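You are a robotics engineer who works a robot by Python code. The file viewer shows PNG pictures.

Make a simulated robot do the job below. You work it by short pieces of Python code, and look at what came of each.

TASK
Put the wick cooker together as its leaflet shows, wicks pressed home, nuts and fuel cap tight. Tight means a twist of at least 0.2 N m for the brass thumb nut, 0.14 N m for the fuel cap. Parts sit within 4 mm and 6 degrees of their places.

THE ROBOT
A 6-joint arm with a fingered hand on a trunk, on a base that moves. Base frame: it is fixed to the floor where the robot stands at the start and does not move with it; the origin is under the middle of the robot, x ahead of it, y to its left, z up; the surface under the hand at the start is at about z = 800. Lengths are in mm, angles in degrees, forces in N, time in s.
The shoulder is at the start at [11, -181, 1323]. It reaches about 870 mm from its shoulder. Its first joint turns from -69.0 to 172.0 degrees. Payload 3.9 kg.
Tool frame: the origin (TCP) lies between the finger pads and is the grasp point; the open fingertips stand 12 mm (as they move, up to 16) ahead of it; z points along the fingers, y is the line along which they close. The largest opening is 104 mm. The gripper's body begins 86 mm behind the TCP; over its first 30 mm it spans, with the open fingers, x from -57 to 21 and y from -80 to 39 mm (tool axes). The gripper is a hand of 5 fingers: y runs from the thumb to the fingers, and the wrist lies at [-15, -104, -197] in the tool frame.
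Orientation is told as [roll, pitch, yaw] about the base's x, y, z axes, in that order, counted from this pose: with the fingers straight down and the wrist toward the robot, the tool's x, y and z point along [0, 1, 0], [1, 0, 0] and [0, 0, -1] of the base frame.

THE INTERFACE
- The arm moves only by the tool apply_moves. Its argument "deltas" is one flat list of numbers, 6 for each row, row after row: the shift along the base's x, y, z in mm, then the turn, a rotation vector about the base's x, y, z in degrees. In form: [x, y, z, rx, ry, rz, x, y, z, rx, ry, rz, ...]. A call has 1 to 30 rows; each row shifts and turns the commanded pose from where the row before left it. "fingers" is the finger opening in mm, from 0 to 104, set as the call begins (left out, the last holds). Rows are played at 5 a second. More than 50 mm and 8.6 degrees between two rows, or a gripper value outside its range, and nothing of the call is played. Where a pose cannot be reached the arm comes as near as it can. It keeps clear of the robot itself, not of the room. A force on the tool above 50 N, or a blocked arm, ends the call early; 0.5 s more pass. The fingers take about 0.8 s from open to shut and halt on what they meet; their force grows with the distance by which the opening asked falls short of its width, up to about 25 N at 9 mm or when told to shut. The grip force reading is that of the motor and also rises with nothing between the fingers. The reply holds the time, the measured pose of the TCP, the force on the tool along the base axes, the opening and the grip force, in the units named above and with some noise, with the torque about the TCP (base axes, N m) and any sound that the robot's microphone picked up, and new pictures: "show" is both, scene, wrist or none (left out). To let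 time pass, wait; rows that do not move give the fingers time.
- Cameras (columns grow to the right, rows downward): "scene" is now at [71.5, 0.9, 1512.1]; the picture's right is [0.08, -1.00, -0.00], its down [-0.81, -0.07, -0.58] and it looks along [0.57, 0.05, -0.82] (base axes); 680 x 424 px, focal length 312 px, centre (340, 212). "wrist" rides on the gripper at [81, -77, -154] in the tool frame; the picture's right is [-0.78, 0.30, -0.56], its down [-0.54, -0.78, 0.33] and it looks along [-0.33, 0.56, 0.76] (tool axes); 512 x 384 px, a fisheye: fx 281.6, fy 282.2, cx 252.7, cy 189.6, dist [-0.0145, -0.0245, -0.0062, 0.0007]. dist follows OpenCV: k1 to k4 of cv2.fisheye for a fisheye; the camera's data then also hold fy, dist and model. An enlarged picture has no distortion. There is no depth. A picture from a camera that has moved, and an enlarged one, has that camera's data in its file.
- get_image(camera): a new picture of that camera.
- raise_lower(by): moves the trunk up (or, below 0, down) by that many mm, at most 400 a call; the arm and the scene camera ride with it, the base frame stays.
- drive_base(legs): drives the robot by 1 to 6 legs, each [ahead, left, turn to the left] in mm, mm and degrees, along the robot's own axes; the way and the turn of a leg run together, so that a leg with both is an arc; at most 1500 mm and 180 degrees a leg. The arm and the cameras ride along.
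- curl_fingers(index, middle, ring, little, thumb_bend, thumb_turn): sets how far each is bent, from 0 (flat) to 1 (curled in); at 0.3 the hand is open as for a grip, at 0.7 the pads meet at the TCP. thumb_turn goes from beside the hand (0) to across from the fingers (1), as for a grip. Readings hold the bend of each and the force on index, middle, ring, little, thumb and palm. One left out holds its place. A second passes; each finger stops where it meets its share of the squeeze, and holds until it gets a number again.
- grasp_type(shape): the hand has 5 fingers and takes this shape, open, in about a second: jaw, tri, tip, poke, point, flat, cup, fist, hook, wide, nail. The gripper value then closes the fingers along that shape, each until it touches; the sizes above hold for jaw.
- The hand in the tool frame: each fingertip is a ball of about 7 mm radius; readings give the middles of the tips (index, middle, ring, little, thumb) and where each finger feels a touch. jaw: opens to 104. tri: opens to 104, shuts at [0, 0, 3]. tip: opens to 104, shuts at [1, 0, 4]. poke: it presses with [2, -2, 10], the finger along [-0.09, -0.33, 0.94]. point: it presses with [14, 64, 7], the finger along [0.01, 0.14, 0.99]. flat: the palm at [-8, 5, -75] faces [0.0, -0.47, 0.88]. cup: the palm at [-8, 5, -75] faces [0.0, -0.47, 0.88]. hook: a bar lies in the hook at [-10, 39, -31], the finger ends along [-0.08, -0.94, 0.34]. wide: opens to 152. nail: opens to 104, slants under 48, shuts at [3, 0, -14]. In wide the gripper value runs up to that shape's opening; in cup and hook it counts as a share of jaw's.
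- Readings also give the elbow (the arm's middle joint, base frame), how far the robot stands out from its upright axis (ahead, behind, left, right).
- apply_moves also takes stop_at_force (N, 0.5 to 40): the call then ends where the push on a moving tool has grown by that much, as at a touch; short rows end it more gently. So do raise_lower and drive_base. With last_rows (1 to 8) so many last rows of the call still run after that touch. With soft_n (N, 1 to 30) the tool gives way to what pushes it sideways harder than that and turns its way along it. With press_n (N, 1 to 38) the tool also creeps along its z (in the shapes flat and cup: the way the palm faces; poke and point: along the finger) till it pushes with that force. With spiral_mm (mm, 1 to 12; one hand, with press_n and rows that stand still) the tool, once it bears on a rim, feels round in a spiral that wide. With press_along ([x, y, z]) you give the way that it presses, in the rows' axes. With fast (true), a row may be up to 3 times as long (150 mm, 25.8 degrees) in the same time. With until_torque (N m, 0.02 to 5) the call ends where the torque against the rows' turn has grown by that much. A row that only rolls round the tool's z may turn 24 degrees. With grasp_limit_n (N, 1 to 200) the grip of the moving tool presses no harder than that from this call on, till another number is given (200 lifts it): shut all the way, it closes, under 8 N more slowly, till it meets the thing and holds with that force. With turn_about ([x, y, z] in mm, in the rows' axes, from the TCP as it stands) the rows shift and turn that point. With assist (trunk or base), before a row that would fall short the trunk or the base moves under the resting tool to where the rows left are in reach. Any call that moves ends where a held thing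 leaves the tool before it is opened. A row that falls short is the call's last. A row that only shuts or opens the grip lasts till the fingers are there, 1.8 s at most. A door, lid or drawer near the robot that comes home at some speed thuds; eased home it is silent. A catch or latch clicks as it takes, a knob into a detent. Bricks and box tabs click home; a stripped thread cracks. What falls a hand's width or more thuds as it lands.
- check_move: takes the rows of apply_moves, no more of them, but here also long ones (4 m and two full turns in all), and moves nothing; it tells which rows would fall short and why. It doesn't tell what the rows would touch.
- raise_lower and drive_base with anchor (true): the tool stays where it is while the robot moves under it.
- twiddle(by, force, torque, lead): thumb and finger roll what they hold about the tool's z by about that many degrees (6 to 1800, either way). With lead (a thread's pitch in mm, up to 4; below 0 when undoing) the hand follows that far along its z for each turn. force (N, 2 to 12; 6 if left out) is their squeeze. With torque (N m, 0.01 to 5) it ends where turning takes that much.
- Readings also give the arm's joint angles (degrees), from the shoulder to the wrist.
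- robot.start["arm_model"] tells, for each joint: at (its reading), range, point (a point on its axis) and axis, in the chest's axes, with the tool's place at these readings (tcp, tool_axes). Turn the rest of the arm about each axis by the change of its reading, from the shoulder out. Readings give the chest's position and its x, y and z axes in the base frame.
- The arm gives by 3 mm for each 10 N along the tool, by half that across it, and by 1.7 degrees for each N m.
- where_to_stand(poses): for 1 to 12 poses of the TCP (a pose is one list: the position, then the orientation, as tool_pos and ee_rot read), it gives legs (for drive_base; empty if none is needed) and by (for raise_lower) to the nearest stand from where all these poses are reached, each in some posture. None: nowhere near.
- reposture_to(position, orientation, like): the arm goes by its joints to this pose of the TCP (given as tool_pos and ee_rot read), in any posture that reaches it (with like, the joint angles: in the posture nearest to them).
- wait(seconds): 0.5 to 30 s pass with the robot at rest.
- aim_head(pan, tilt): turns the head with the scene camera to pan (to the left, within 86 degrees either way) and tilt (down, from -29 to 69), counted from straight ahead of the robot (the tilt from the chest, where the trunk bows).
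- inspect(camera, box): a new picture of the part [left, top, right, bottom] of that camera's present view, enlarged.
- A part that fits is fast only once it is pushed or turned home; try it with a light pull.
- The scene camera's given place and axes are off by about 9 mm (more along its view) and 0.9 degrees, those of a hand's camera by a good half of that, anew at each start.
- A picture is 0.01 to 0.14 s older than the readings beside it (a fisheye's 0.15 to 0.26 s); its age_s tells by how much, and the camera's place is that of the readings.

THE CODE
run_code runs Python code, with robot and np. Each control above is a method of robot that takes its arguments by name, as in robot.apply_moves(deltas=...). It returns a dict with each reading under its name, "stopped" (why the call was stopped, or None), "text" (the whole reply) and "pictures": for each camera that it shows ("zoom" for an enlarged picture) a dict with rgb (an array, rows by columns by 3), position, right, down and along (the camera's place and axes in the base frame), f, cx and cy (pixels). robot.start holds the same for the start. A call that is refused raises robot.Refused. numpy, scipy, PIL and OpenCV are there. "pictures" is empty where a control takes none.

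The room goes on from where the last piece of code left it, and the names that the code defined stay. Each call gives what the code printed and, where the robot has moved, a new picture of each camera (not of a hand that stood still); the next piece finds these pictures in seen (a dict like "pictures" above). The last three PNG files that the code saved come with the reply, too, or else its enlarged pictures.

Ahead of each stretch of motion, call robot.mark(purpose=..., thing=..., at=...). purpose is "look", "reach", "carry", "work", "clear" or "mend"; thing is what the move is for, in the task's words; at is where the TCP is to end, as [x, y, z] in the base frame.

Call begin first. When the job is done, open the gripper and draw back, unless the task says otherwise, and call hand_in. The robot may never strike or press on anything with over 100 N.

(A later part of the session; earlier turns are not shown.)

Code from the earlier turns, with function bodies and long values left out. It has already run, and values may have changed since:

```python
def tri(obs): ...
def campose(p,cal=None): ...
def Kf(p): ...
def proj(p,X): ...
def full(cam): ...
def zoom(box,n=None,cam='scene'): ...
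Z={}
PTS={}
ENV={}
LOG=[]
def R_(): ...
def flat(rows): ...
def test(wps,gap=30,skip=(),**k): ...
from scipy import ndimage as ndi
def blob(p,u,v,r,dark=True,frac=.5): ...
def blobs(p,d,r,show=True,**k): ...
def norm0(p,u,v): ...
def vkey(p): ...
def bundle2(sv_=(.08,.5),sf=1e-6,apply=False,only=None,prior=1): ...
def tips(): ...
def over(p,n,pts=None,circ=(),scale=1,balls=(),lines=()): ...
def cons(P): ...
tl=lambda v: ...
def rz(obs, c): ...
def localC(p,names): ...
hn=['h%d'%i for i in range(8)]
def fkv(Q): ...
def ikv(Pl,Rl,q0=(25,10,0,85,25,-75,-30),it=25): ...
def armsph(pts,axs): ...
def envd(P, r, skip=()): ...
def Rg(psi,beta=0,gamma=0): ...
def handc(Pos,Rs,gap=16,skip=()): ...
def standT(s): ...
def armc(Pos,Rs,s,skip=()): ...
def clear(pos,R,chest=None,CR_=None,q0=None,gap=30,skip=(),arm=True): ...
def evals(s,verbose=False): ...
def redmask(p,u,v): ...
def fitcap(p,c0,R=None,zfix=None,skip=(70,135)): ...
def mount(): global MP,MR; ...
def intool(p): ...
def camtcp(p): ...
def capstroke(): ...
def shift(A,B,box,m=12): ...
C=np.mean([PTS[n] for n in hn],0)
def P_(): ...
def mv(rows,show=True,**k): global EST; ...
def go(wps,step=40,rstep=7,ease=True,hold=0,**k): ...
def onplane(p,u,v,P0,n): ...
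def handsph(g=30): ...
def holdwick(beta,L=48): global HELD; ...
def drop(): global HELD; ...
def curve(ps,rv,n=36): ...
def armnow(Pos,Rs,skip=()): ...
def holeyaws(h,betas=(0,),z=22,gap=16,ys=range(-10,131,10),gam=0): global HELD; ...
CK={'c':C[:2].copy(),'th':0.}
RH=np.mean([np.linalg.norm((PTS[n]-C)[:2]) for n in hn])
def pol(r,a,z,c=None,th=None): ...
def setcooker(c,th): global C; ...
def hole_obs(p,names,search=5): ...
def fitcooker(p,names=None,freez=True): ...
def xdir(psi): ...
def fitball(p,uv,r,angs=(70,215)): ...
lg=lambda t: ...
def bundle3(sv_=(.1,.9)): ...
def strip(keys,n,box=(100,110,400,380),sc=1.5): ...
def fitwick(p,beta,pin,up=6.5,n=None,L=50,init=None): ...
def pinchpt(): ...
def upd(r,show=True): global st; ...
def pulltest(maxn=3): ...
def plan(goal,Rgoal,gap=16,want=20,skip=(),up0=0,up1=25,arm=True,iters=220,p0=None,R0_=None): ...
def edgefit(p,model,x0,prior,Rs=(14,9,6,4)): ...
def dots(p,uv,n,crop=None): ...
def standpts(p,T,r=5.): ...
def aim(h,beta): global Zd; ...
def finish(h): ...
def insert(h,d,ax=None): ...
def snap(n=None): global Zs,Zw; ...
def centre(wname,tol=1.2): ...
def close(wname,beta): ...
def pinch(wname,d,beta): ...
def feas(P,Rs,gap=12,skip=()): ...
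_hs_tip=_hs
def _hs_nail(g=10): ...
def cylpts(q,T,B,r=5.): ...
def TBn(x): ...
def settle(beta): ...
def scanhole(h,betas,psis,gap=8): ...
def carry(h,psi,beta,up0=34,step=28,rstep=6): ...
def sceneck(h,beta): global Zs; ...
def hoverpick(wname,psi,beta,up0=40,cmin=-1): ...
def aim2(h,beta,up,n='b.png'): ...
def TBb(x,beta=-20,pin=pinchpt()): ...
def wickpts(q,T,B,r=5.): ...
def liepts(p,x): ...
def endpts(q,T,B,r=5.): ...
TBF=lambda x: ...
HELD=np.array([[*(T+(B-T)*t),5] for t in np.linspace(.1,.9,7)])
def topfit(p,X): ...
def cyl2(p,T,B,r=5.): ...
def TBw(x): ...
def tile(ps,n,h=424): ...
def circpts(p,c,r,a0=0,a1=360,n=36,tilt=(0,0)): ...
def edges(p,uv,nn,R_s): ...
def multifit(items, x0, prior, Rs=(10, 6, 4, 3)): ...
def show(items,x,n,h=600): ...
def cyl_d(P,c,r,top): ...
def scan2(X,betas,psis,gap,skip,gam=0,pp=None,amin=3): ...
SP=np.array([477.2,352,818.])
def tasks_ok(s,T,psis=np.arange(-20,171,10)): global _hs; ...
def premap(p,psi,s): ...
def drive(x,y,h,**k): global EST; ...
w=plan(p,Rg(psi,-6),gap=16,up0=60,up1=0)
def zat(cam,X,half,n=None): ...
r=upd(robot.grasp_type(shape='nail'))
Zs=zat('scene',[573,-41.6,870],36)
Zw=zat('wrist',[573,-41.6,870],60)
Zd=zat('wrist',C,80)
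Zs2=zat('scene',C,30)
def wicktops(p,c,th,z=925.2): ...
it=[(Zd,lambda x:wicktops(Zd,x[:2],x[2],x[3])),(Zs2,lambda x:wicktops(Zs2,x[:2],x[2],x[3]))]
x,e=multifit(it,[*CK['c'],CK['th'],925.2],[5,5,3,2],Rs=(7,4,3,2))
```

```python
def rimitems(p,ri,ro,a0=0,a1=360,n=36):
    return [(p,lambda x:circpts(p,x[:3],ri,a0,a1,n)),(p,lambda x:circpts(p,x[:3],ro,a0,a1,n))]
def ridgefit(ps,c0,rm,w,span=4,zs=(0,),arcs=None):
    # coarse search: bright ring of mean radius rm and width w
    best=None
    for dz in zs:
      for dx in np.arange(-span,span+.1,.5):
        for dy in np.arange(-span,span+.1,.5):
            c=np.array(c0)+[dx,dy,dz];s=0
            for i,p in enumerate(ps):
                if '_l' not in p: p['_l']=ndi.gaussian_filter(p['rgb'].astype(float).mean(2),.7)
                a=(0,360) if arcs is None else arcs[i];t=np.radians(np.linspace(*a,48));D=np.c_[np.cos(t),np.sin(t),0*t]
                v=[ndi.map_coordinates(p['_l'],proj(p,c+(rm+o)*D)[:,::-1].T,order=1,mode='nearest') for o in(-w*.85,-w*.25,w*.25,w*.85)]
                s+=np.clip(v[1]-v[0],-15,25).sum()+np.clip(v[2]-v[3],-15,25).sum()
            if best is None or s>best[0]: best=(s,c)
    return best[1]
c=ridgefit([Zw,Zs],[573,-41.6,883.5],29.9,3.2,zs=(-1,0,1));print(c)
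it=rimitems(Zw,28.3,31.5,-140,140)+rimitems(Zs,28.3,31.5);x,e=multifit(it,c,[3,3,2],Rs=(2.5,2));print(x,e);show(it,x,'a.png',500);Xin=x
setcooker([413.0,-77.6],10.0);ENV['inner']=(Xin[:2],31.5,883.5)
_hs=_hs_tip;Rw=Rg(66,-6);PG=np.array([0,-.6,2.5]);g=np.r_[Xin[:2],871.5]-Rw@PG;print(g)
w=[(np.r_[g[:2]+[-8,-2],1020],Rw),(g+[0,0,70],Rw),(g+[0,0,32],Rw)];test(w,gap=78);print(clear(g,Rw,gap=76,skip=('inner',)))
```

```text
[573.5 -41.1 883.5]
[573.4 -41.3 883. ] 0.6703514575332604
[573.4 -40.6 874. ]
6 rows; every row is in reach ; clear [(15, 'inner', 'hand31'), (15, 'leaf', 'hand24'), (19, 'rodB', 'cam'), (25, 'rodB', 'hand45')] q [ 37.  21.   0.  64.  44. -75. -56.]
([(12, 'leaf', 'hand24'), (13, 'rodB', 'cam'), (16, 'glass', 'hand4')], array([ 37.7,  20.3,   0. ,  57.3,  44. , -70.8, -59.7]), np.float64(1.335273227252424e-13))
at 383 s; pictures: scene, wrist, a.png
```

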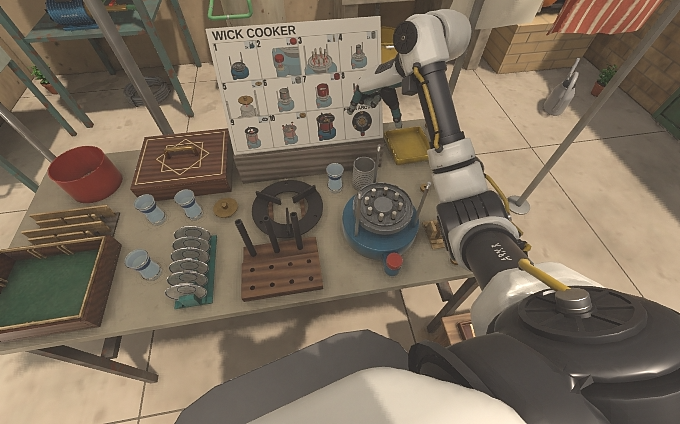

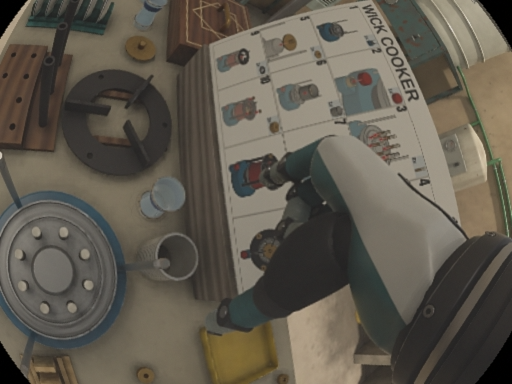

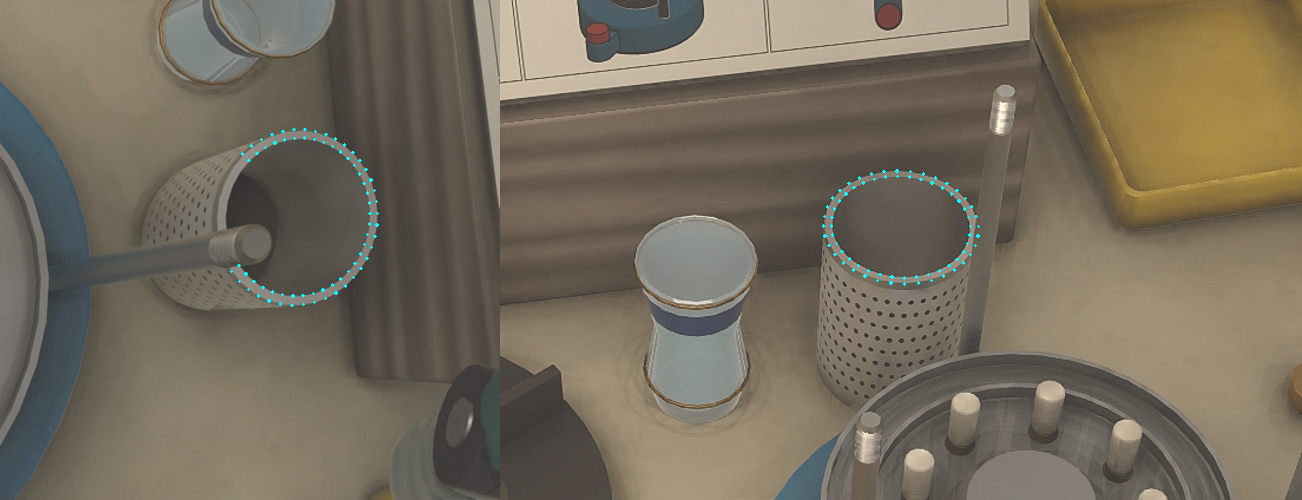

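```python
r=go(w,step=36,hold=2,fingers=76);print(r['fingertips'][::4])
Zw=zat('wrist',Xin,80);c=ridgefit([Zw],Xin,29.8,3.1,span=3);tc,Rt=camtcp(Zw);print(c,tc,P_(),'in tool',Rt.T@(c-tc))
it=rimitems(Zw,28.3,31.3);show(it,c,'a.png',800)
```

```text
t 386.8 pos [574.8, -38.9, 906.9] rot [-6.0, 0.2, 66.0] F [-0.34, -0.12, -0.24] M [0.02, 0.0, 0.05] gap 75.6 ff [0.0, 0.1, 0.0, 0.0, 0.1, 0.0]  
[[-0.5, 45.0, 3.2], [1.8, -46.6, 2.6]]
[573.4 -40.3 883. ] [573.7 -38.7 906.8] [574.2 -39.7 906.5] in tool [ 2.2 -1.5 23.7]
at 387 s; pictures: scene, wrist, a.png
```

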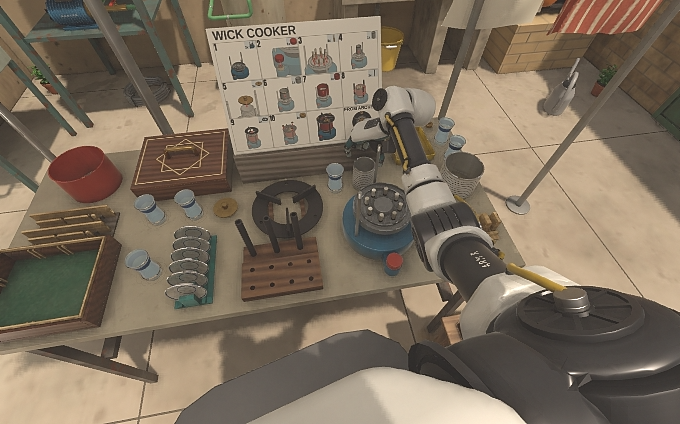

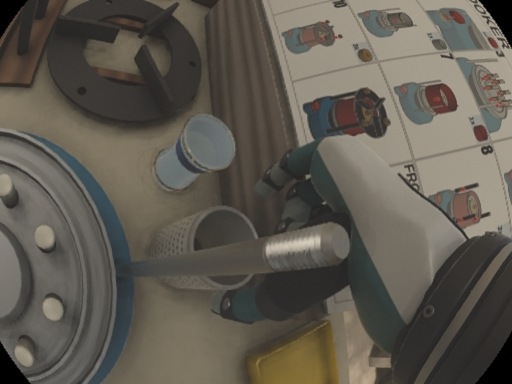

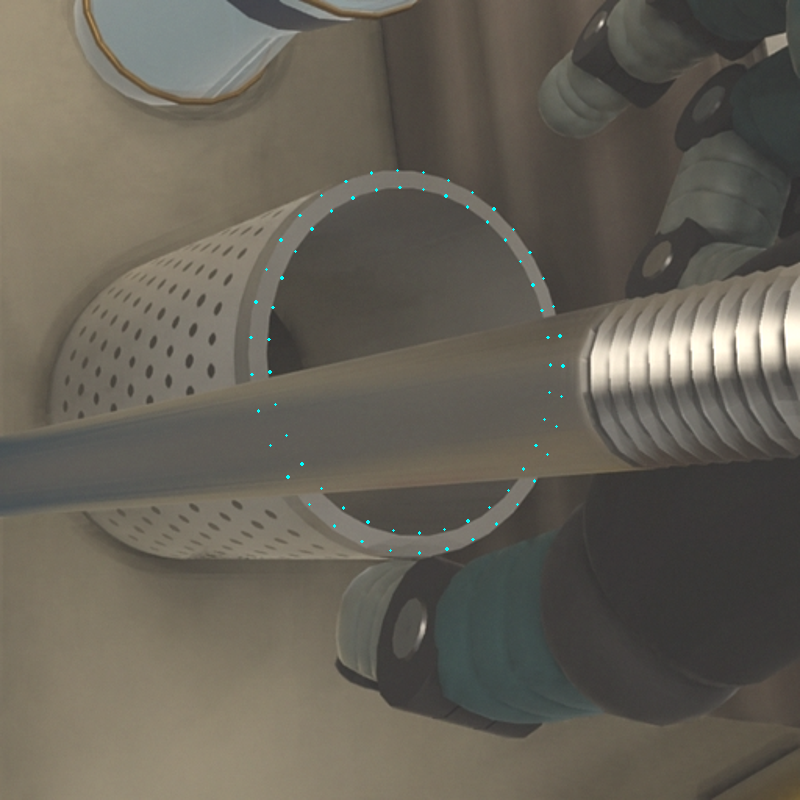

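```python
d=np.r_[c[:2],871.5]-(tc+Rt@np.array([.5,-.8,2.9]));print(d)
r=mv([[d[0],d[1],d[2]*.3,0,0,0],[0,0,d[2]*.35,0,0,0],[0,0,d[2]*.35,0,0,0],[0]*6],stop_at_force=3)
if not r['stopped']:
    r=mv(np.zeros((1,6)),fingers=0,grasp_limit_n=9);print(r['fingertips'][::4],r.get('touch'))
    robot.mark(purpose='carry',thing='inner sleeve',at=[413.,-77.6,974.])
    r=mv([[0,0,5,0,0,0],[0,0,10,0,0,0],[0,0,5,0,0,0],[0]*6,[0]*6]);print(r['fingertips'][::4],r.get('touch'))
    Zw=zat('wrist',P_(),80);Zs=zat('scene',P_()-[0,0,30],30);tile([Zs,Zw],'a.png',600)
```

```text
[  0.1  -0.9 -32.4]
t 388.6 pos [574.9, -40.9, 873.5] rot [-6.0, 0.2, 66.0] F [0.4, -0.8, 0.1] M [0.0, 0.0, 0.01] gap 75.6 ff [0.0, 0.0, 0.0, 0.1, 0.0, 0.0]  
t 390.1 pos [575.0, -40.9, 873.4] rot [-6.0, 0.2, 66.0] F [0.1, -0.35, 0.1] M [0.03, 0.01, 0.02] gap 58.4 ff [7.8, 0.0, 0.1, 0.1, 7.9, 0.1]  
[[-0.2, 34.2, -6.1], [-0.3, -35.8, -7.1]] [[0.5, 30.1, -7.2], None, None, None, [2.1, -29.5, -7.2]]
t 391.4 pos [575.8, -39.4, 894.5] rot [-6.0, 0.3, 66.0] F [-0.54, -0.4, -0.43] M [0.02, -0.01, -0.03] gap 57.9 ff [7.7, 0.0, 0.0, 0.0, 8.0, 0.0]  
[[-0.2, 34.2, -6.1], [-0.3, -35.8, -7.1]] [[1.4, 29.6, -7.4], None, None, None, [0.9, -30.7, -7.1]]
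at 391 s; pictures: scene, wrist, a.png
```

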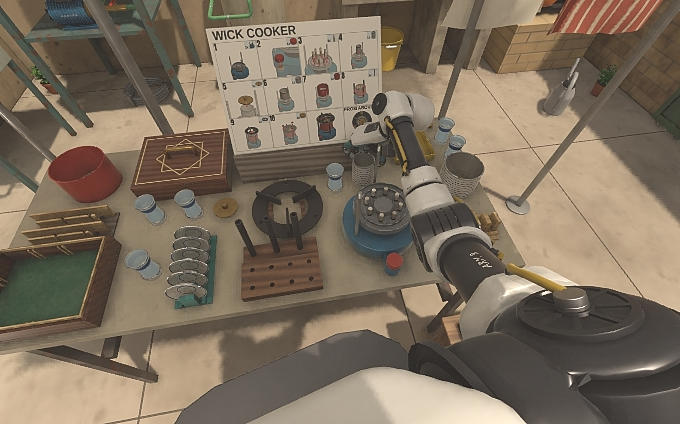

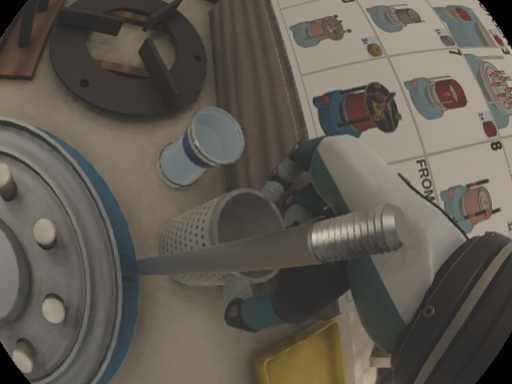

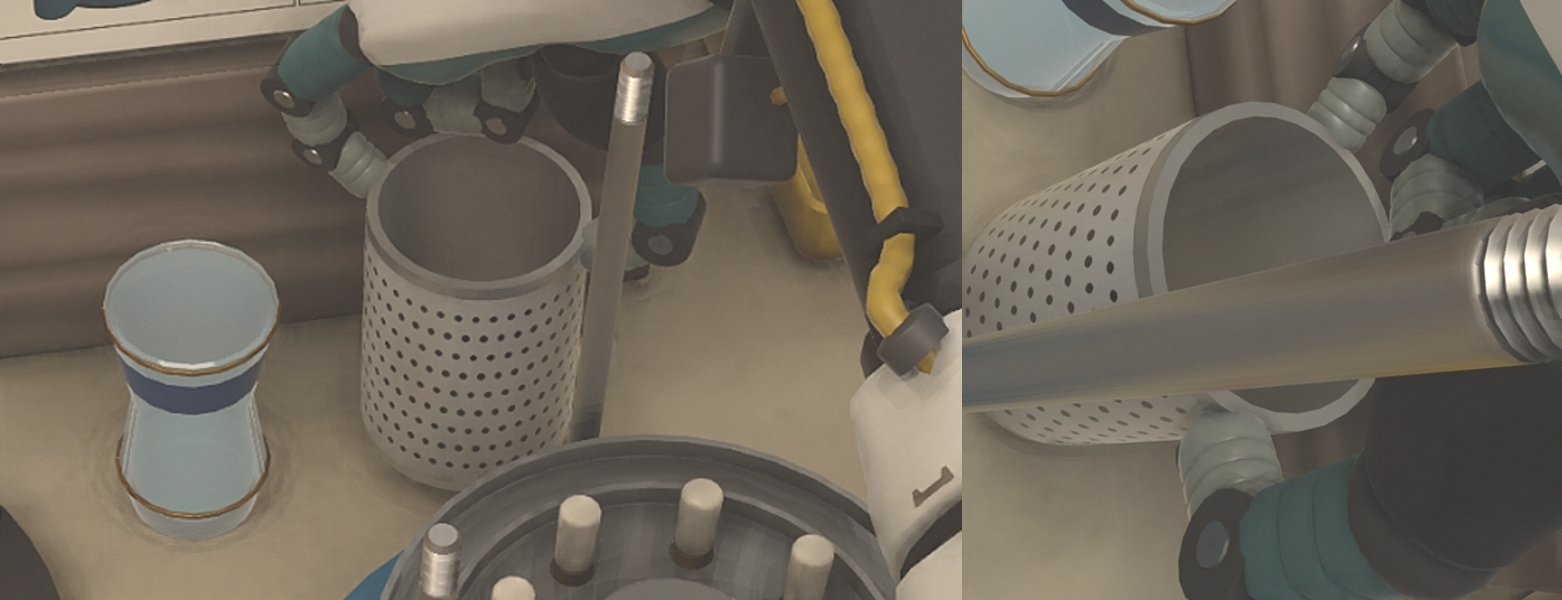

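```python
tc,Rt=camtcp(Zw);c0_=tc+Rt@np.array([.8,-.5,-9.5])
c=ridgefit([Zw,Zs],c0_,29.8,3.1,span=2.5,zs=(-2,-1,0,1,2,3),arcs=[(30,200),(120,330)]);print(c,'in tool',Rt.T@(c-tc))
Z0=zoom([200,170,320,290],None,'wrist');r=upd(robot.wait(seconds=1.5));Z1=zoom([200,170,320,290],None,'wrist');print(r.get('touch'))
tile([Z0,Z1],'a.png',700)
```

```text
[573.6 -38.  902.5] in tool [ 1.6  2.  -7.6]
t 392.9 pos [575.8, -39.4, 894.6] rot [-6.0, 0.2, 66.0] F [0.1, -0.08, -0.8] M [0.0, 0.01, 0.0] gap 57.9 ff [7.8, 0.1, 0.1, 0.0, 7.9, 0.0]  
[[0.9, 30.0, -7.0], None, None, None, [1.2, -30.3, -7.6]]
at 393 s; pictures: scene, wrist, a.png
```

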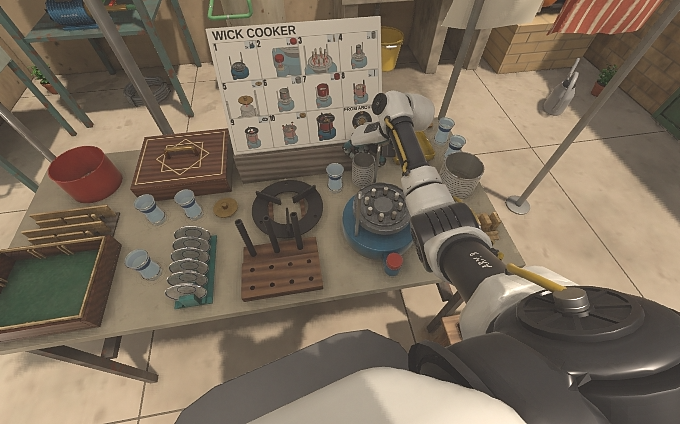

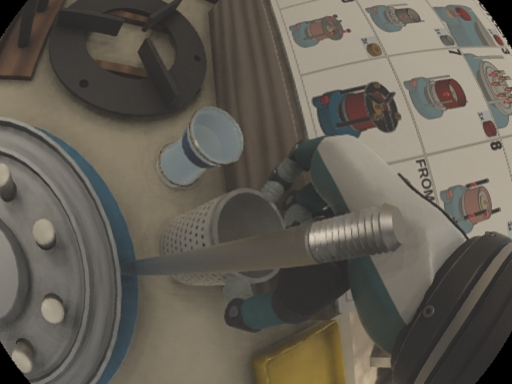

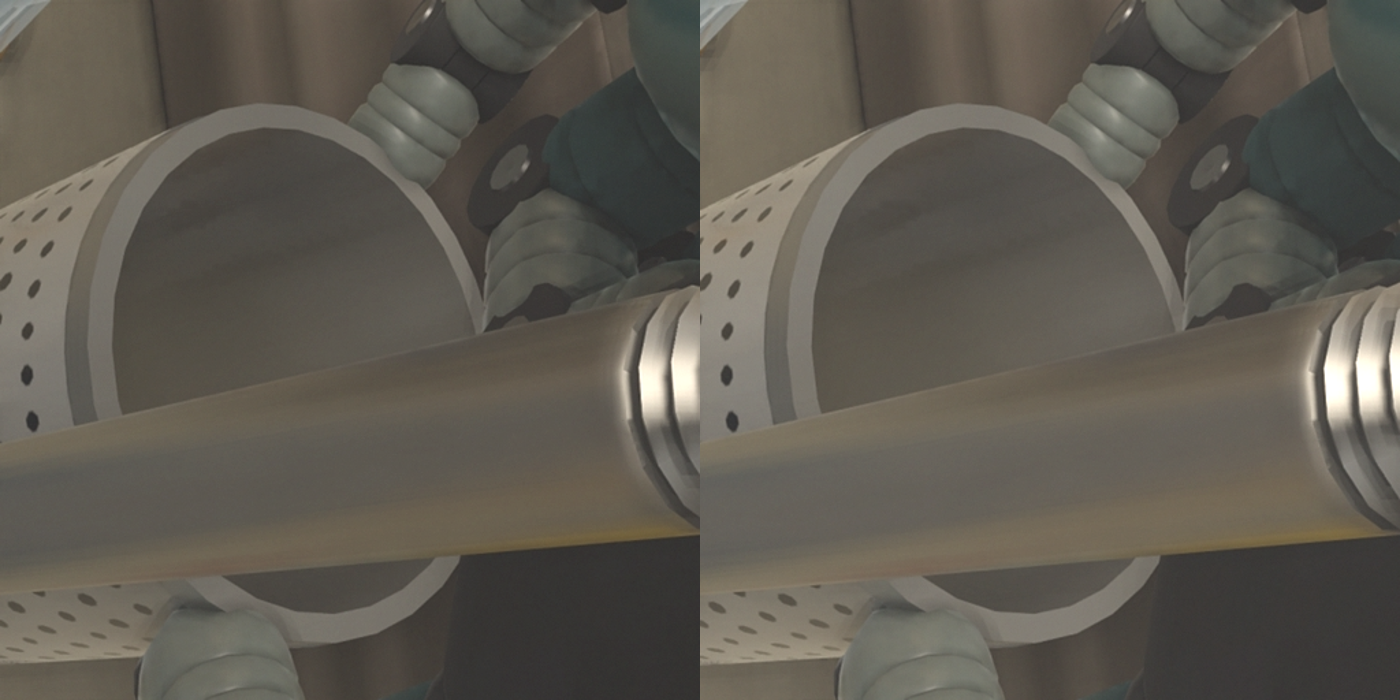

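```python
print(clear(np.r_[P_()[:2]+[-1,-1],863.5],R_(),gap=72,skip=('inner',))[0])
robot.mark(purpose='mend',thing='inner sleeve: grip deeper',at=[575.,-41.,864.])
r=mv([[0,0,-8,0,0,0],[0,0,-7,0,0,0],[0,0,-3,0,0,0],[0,0,-2,0,0,0],[0,0,-2,0,0,0]],stop_at_force=2.5)
r=mv([[0]*6],fingers=72);print(r['fingertips'][::4])
dz=863.5-P_()[2];r=mv([[0,0,dz/2,0,0,0],[0,0,dz/2,0,0,0],[0]*6],stop_at_force=3)
if not r['stopped']:
    r=mv(np.zeros((1,6)),fingers=0,grasp_limit_n=9);print(r['fingertips'][::4],r.get('touch'))
    Zw=zat('wrist',P_(),80);Zs=zat('scene',P_()-[0,0,10],30);tile([Zs,Zw],'a.png',600)
```

```text
[(10, 'leaf', 'hand24'), (12, 'rodB', 'cam'), (13, 'lbox', 'hand27')]
t 395.1 pos [575.9, -41.2, 873.0] rot [-6.0, 0.3, 66.0] F [0.0, -1.1, 0.3] M [-0.02, 0.02, -0.03] gap 57.7 ff [7.6, 0.0, 0.0, 0.0, 7.7, 0.0] STOP stopped in row 5: the force on the tool changed by as much as was aske 
t 396.5 pos [574.7, -40.1, 872.7] rot [-6.0, 0.2, 66.0] F [-0.07, -0.04, 0.28] M [0.02, 0.02, 0.01] gap 75.9 ff [0.0, 0.0, 0.1, 0.0, 0.0, 0.0]  
[[0.4, 43.1, 3.4], [0.5, -43.7, 2.6]]
t 397.4 pos [575.9, -40.3, 864.3] rot [-6.0, 0.2, 66.0] F [-0.6, -0.3, -0.5] M [0.02, 0.0, -0.04] gap 75.8 ff [0.0, 0.1, 0.1, 0.1, 0.0, 0.0]  
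t 399.0 pos [576.0, -40.6, 863.9] rot [-6.0, 0.3, 66.0] F [0.01, 0.0, 0.17] M [0.01, -0.01, 0.02] gap 56.1 ff [7.7, 0.1, 0.0, 0.0, 8.0, 0.0]  
[[-0.1, 33.3, -8.7], [-0.1, -35.5, -7.0]] [[0.7, 28.3, -8.8], None, None, None, [1.0, -30.9, -7.3]]
at 399 s; pictures: scene, wrist, a.png
```

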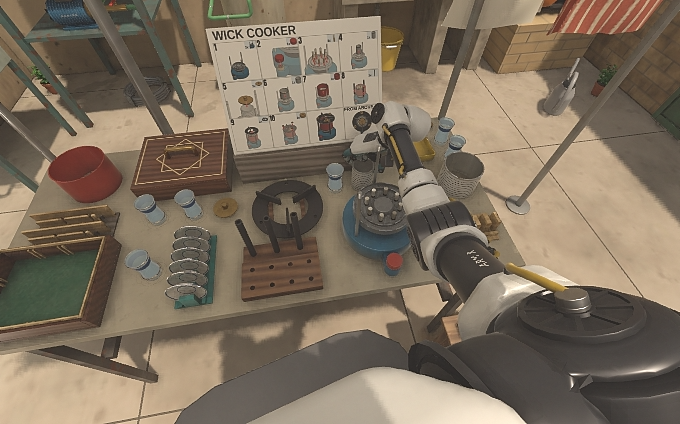

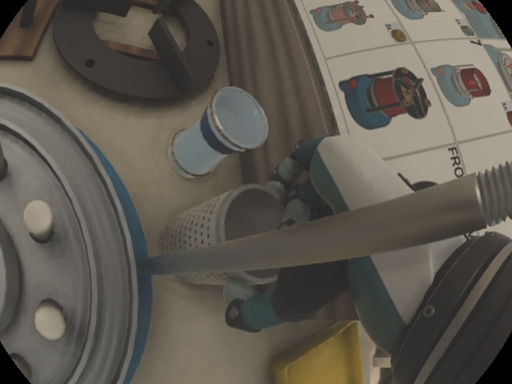

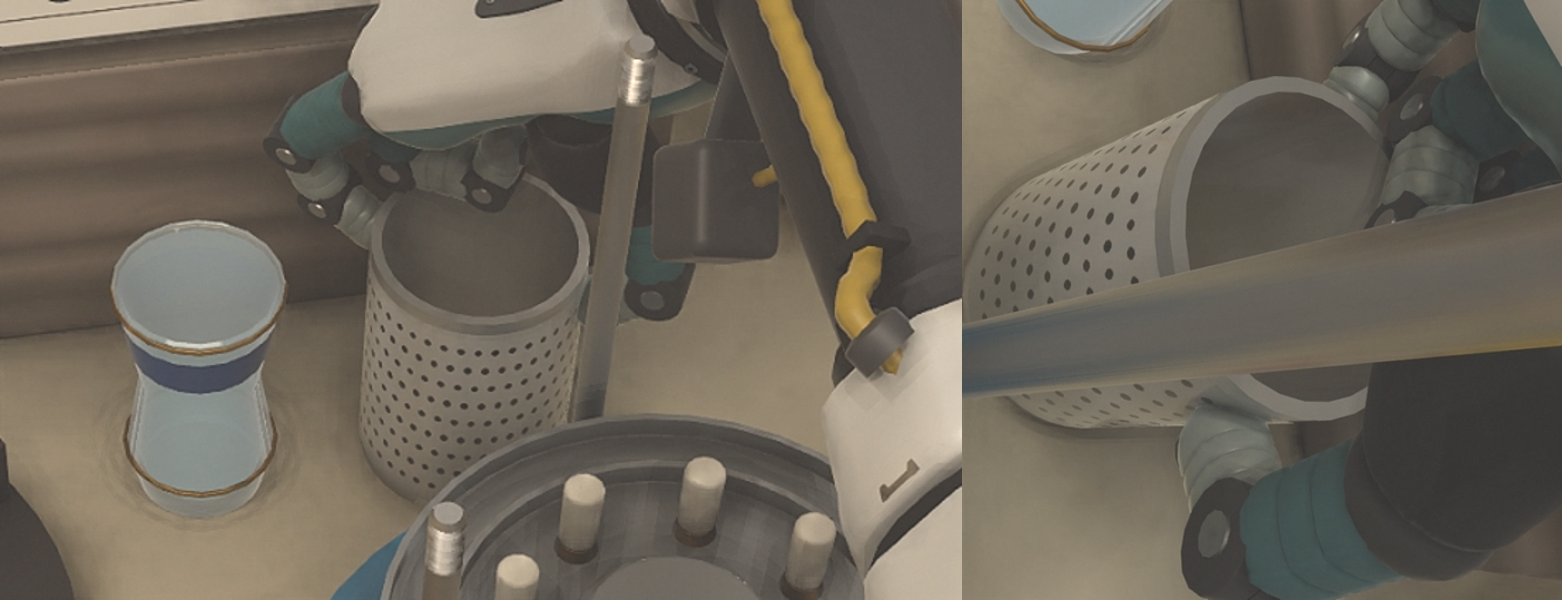

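```python
def holdcyl(cb,r,h,n=14,levels=(0,.5,1)):
    # cb: bottom centre (base frame) at the present pose
    global HELD
    t=np.linspace(0,2*np.pi,n,endpoint=False);W=np.concatenate([np.array(cb)+np.c_[(r-3)*np.cos(t),(r-3)*np.sin(t),0*t+3+(h-6)*l] for l in levels])
    HELD=np.c_[(W-P_())@R_(),np.full(len(W),4.)]
tc,Rt=camtcp(Zw);c=ridgefit([Zw,Zs],[575,-41,883.3],29.8,3.1,span=3,arcs=[(30,200),(120,330)]);print(c,tc,P_())
holdcyl([c[0],c[1],800.3],31.5,83,n=20);ENV.pop('inner');Bt_=R_().T@(np.r_[c[:2],800.3]-P_())
Rw=Rg(45,-6);g=np.r_[CK['c'],937]-Rw@Bt_;print(g)
robot.mark(purpose='carry',thing='inner sleeve',at=[float(v) for v in g-[0,0,37]])
w=plan(g,Rw,gap=60,up0=110,up1=12,iters=400);ok,cl=test(w,gap=60,step=32,rstep=5)
if ok and cl>6:
    r=go(w,step=32,rstep=5,hold=3);print(r.get('touch'))
    Zw=zat('wrist',C+[0,0,45],85);Zs=zat('scene',C+[0,0,50],32);tile([Zs,Zw],'a.png',600)
```

```text
[572.  -38.  883.3] [575.7 -39.  864.4] [575.8 -40.6 863.8]
[ 415.3  -81.6 1000.5]
plan [([576.0, -41.0, 974.0], [-6.0, 0.0, 66.0]), ([533.0, 3.0, 1031.0], [-6.0, 0.0, 51.0]), ([478.0, -13.0, 1039.0], [-6.0, 0.0, 45.0]), ([415.0, -82.0, 1013.0], [-6.0, 0.0, 45.0]), ([415.0, -82.0, 1001.0], [-6.0, 0.0, 45.0])]
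14 rows; every row is in reach ; clear [(10, 'leaf', 'hand24'), (10, 'rodB', 'cam'), (12, 'h0', 'hand64'), (12, 'h1', 'hand61')] q [  1.  42.   0. 125.  42. -79.  -0.]
t 400.4 pos [575.7, -41.3, 953.1] rot [-6.1, 0.2, 66.0] F [-0.1, -0.1, -0.7] M [0.0, 0.02, -0.05] gap 36.8 ff [0.1, 0.0, 0.0, 0.0, 0.0, 0.1] STOP stopped in row 5: the held thing left the tool; the commanded pose is  
None
out of view wrist [413.  -77.6 945. ]
at 401 s; pictures: scene, wrist, a.png
```

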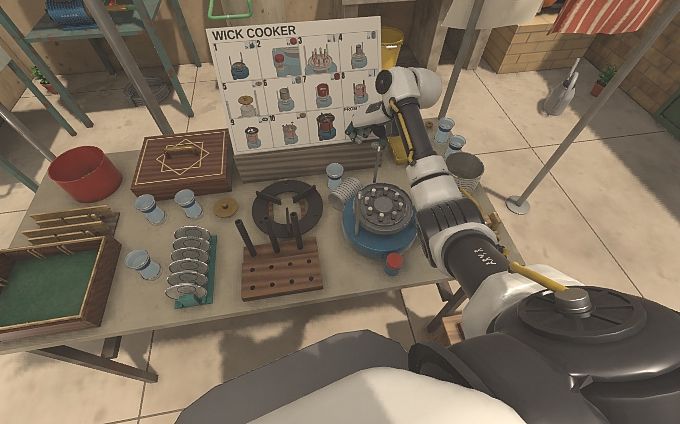

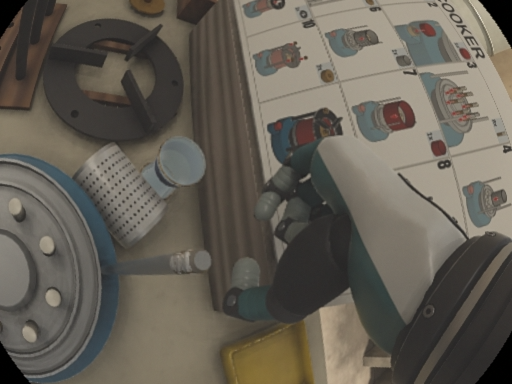

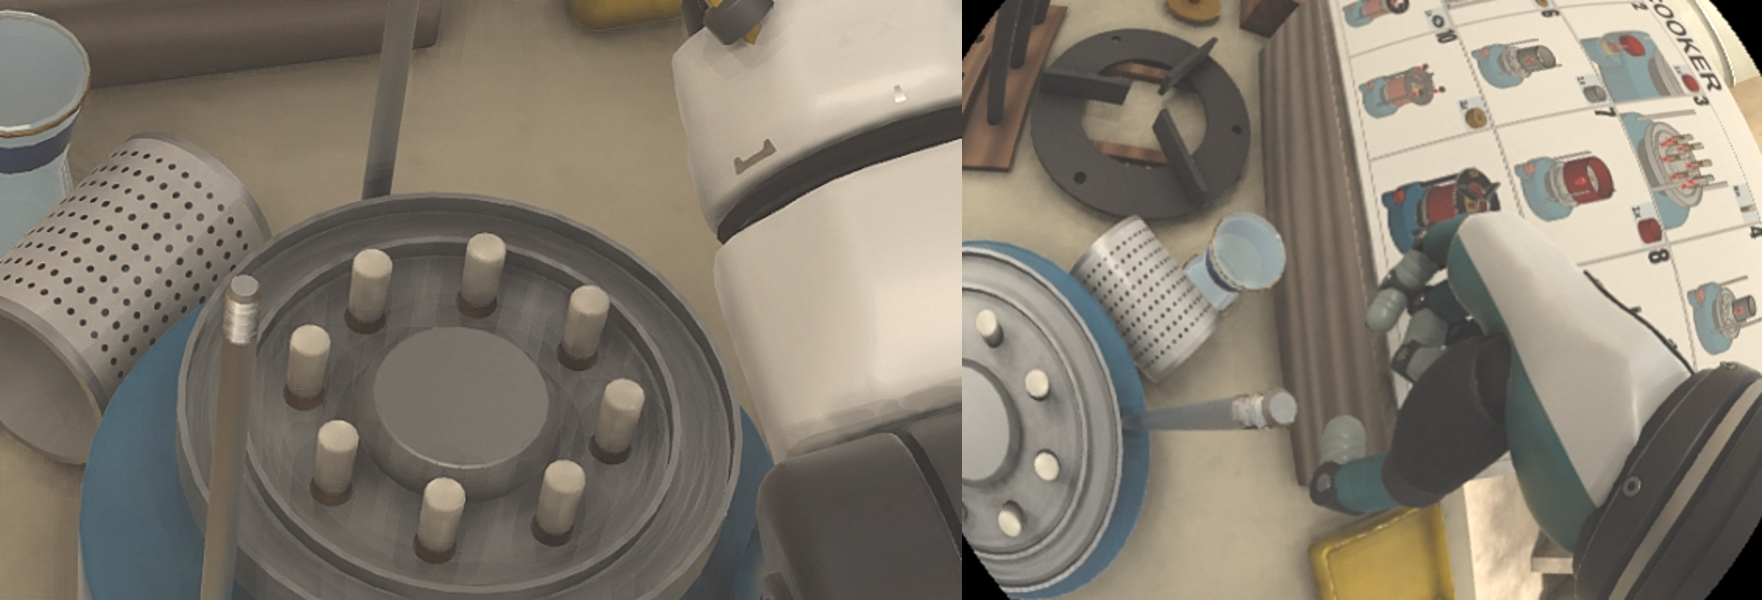

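```python
drop();r=upd(robot.wait(seconds=1.0))
Zw=zat('wrist',[515,15,830],70);Zs=zat('scene',[515,15,830],32);over(Zw,'a.png',{'g':[554,41,883],'gb':[554,41,800]},scale=2);over(Zs,'b.png',{'g':[554,41,883],'gb':[554,41,800]},scale=2)
for l in LOG[-4:]: print(l.get('heard'),l['stopped'])
```

```text
t 402.6 pos [575.8, -40.2, 952.5] rot [-6.1, 0.2, 66.0] F [0.14, -0.09, -0.07] M [-0.02, 0.0, 0.02] gap 0.0 ff [0.0, 0.0, 0.1, 0.0, 0.0, 0.0]  
None None
None None
None stopped in row 5: the held thing left the tool; the commanded pose is now the measured one
None None
at 403 s; pictures: scene, wrist, a.png, b.png
```

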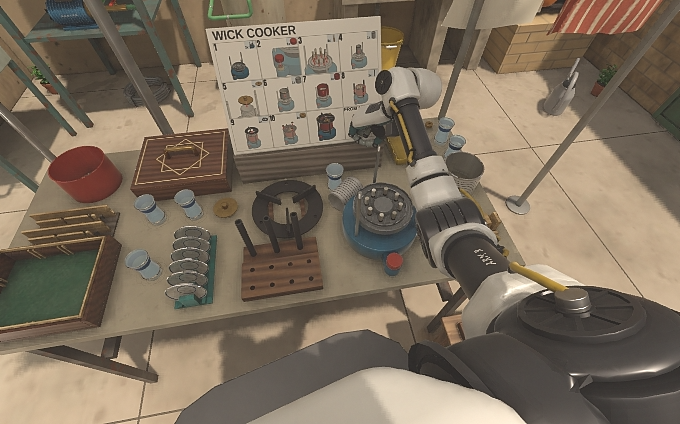

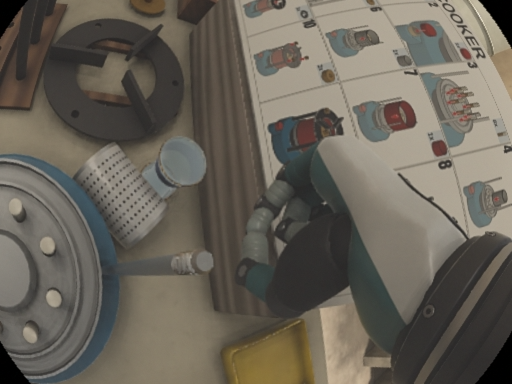

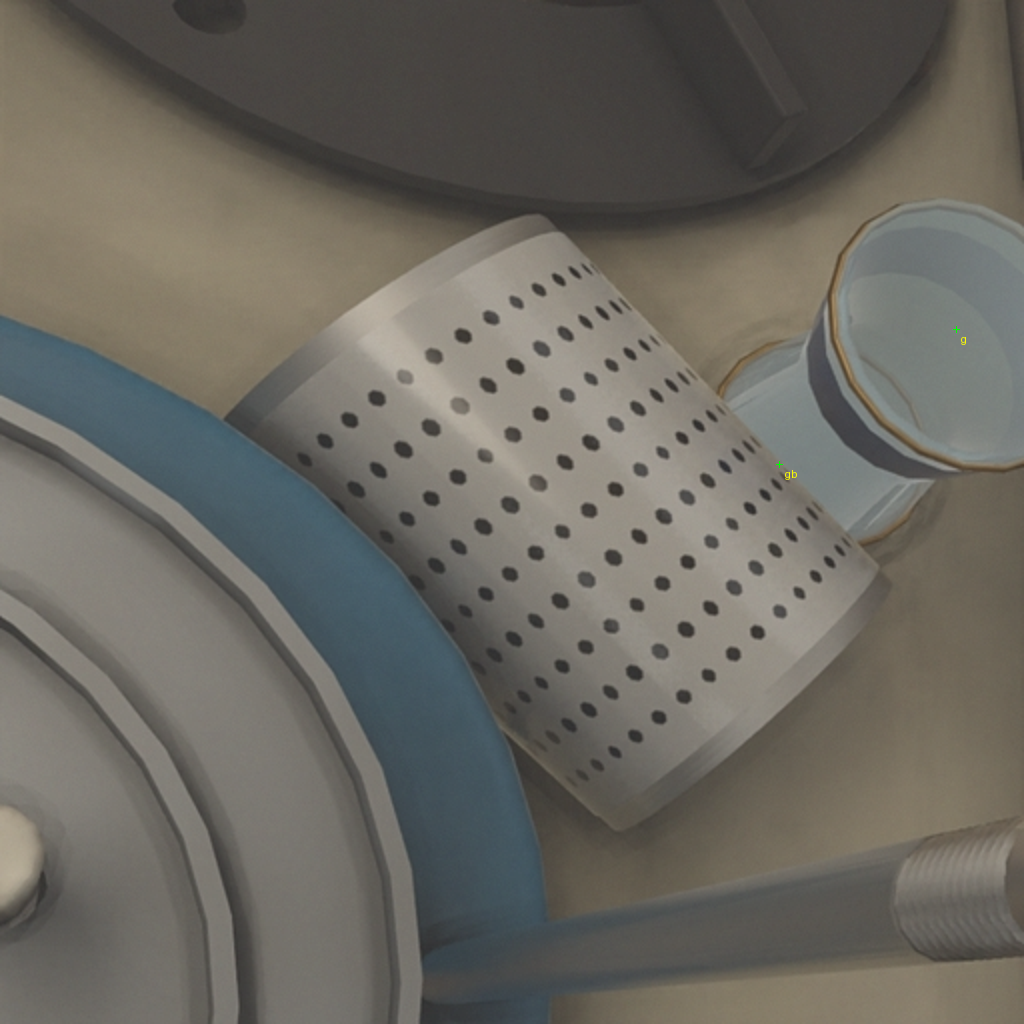

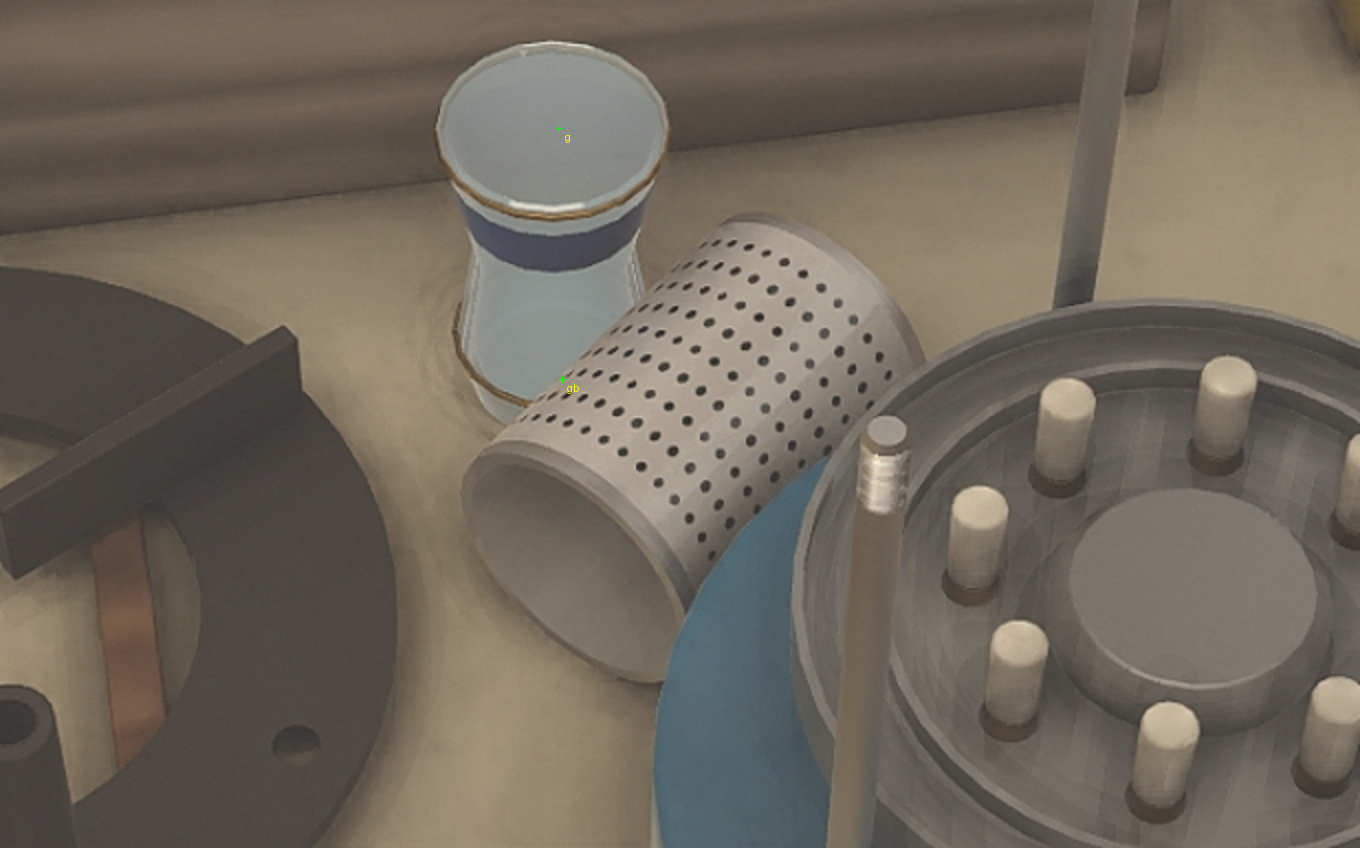

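```python
def lying(p,x,parts,r=31.4,L=83.):
    c=np.array([x[0],x[1],800.3+r]);t=np.radians(x[2]);a=np.array([np.cos(t),np.sin(t),0]);l=np.array([-a[1],a[0],0]);up=np.array([0,0,1.])
    o,_=campose(p);v=c-o;v-=a*(v@a);D=np.linalg.norm(v);f=v/D;s=np.cross(a,f);Q=[];N=[]
    for kind,sg,t0,t1 in parts:
        if kind=='side':
            sgn=sg*np.sign(s@l);n=sgn*s*np.sqrt(1-(r/D)**2)-f*r/D
            for tt in np.linspace(t0,t1,10): Q.append(c+a*tt+r*n);N.append(n)
        else:
            for tt in np.radians(np.linspace(t0,t1,12)):
                n=up*np.cos(tt)+l*np.sin(tt);Q.append(c+a*sg*L/2+r*n);N.append(a*sg+ .01*n if kind=='end' else n)
    Q=np.array(Q);uv=proj(p,Q);n=proj(p,Q+.5*np.array(N))-uv;return uv,n/np.linalg.norm(n,axis=1)[:,None]
A=tri([(Zw,370/2,298/2),(Zs,620/2,488/2)]);print(A)
it=[(Zw,lambda x:lying(Zw,x,[('side',-1,-35,35),('end',1,-50,70),('end',-1,-50,70)])),(Zs,lambda x:lying(Zs,x,[('side',-1,-35,35),('end',-1,-20,50),('rad',1,-170,-60)]))]
x,e=multifit(it,[503,10,140],[8,8,8],Rs=(30,20,12,6,4,3));print(x,e);show(it,x,'a.png',600);xl=x
```

```text
(array([472.3,  28.7, 864.6]), array([0.4, 0.4]))
[510.4  11.5 141.3] 0.4057190555373982
at 403 s; pictures: a.png
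```

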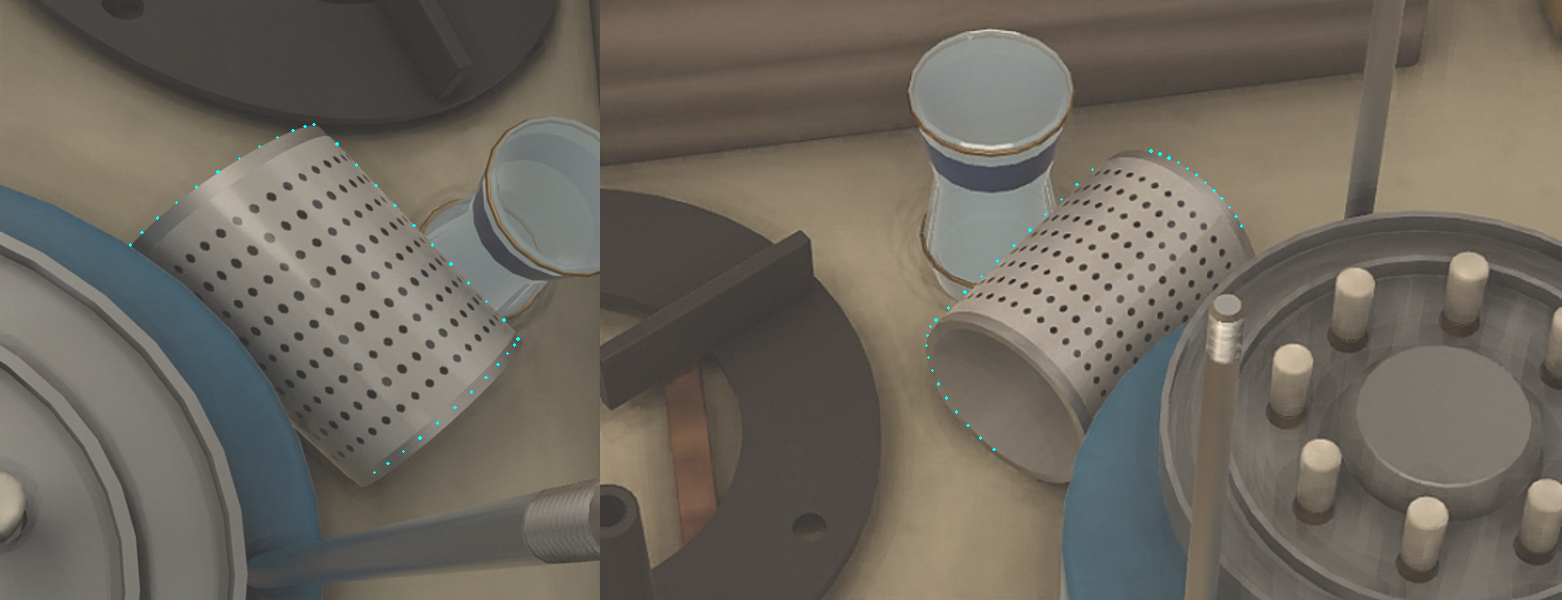

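```python
it=[(Zw,lambda x:circpts(Zw,x[:3],x[3],60,260,20)),(Zs,lambda x:circpts(Zs,x[:3],x[3]))]
xg,e=multifit(it,[555,42,881,25],[3,3,3,2],Rs=(8,5,3));print('glass',xg,e)
robot.mark(purpose='mend',thing='fallen inner sleeve',at=[510.,11.5,852.])
r=upd(robot.grasp_type(shape='tri'));print(r['fingertips'],r['bend'])
Zq=zat('scene',P_()+[0,0,40],45);over(Zq,'a.png',{str(i):P_()+R_()@np.array(t) for i,t in enumerate(r['fingertips'])},scale=2)
```

```text
glass [557.2  42.6 880.4  24.7] 0.6069049006317804
t 403.5 pos [575.8, -40.3, 952.4] rot [-6.1, 0.2, 66.0] F [-0.4, -0.3, -0.8] M [-0.01, 0.01, -0.03] gap 90.4 ff [0.1, 0.0, 0.0, 0.0, 0.0, 0.0]  
[[6.9, 54.6, 4.2], [-8.0, 51.4, 4.4], [-23.6, -7.4, -56.4], [-36.0, -8.0, -63.0], [1.1, -56.2, 2.8]] [0.34, 0.36, 0.96, 0.97, 0.35, 0.98]
at 404 s; pictures: scene, wrist, a.png
```

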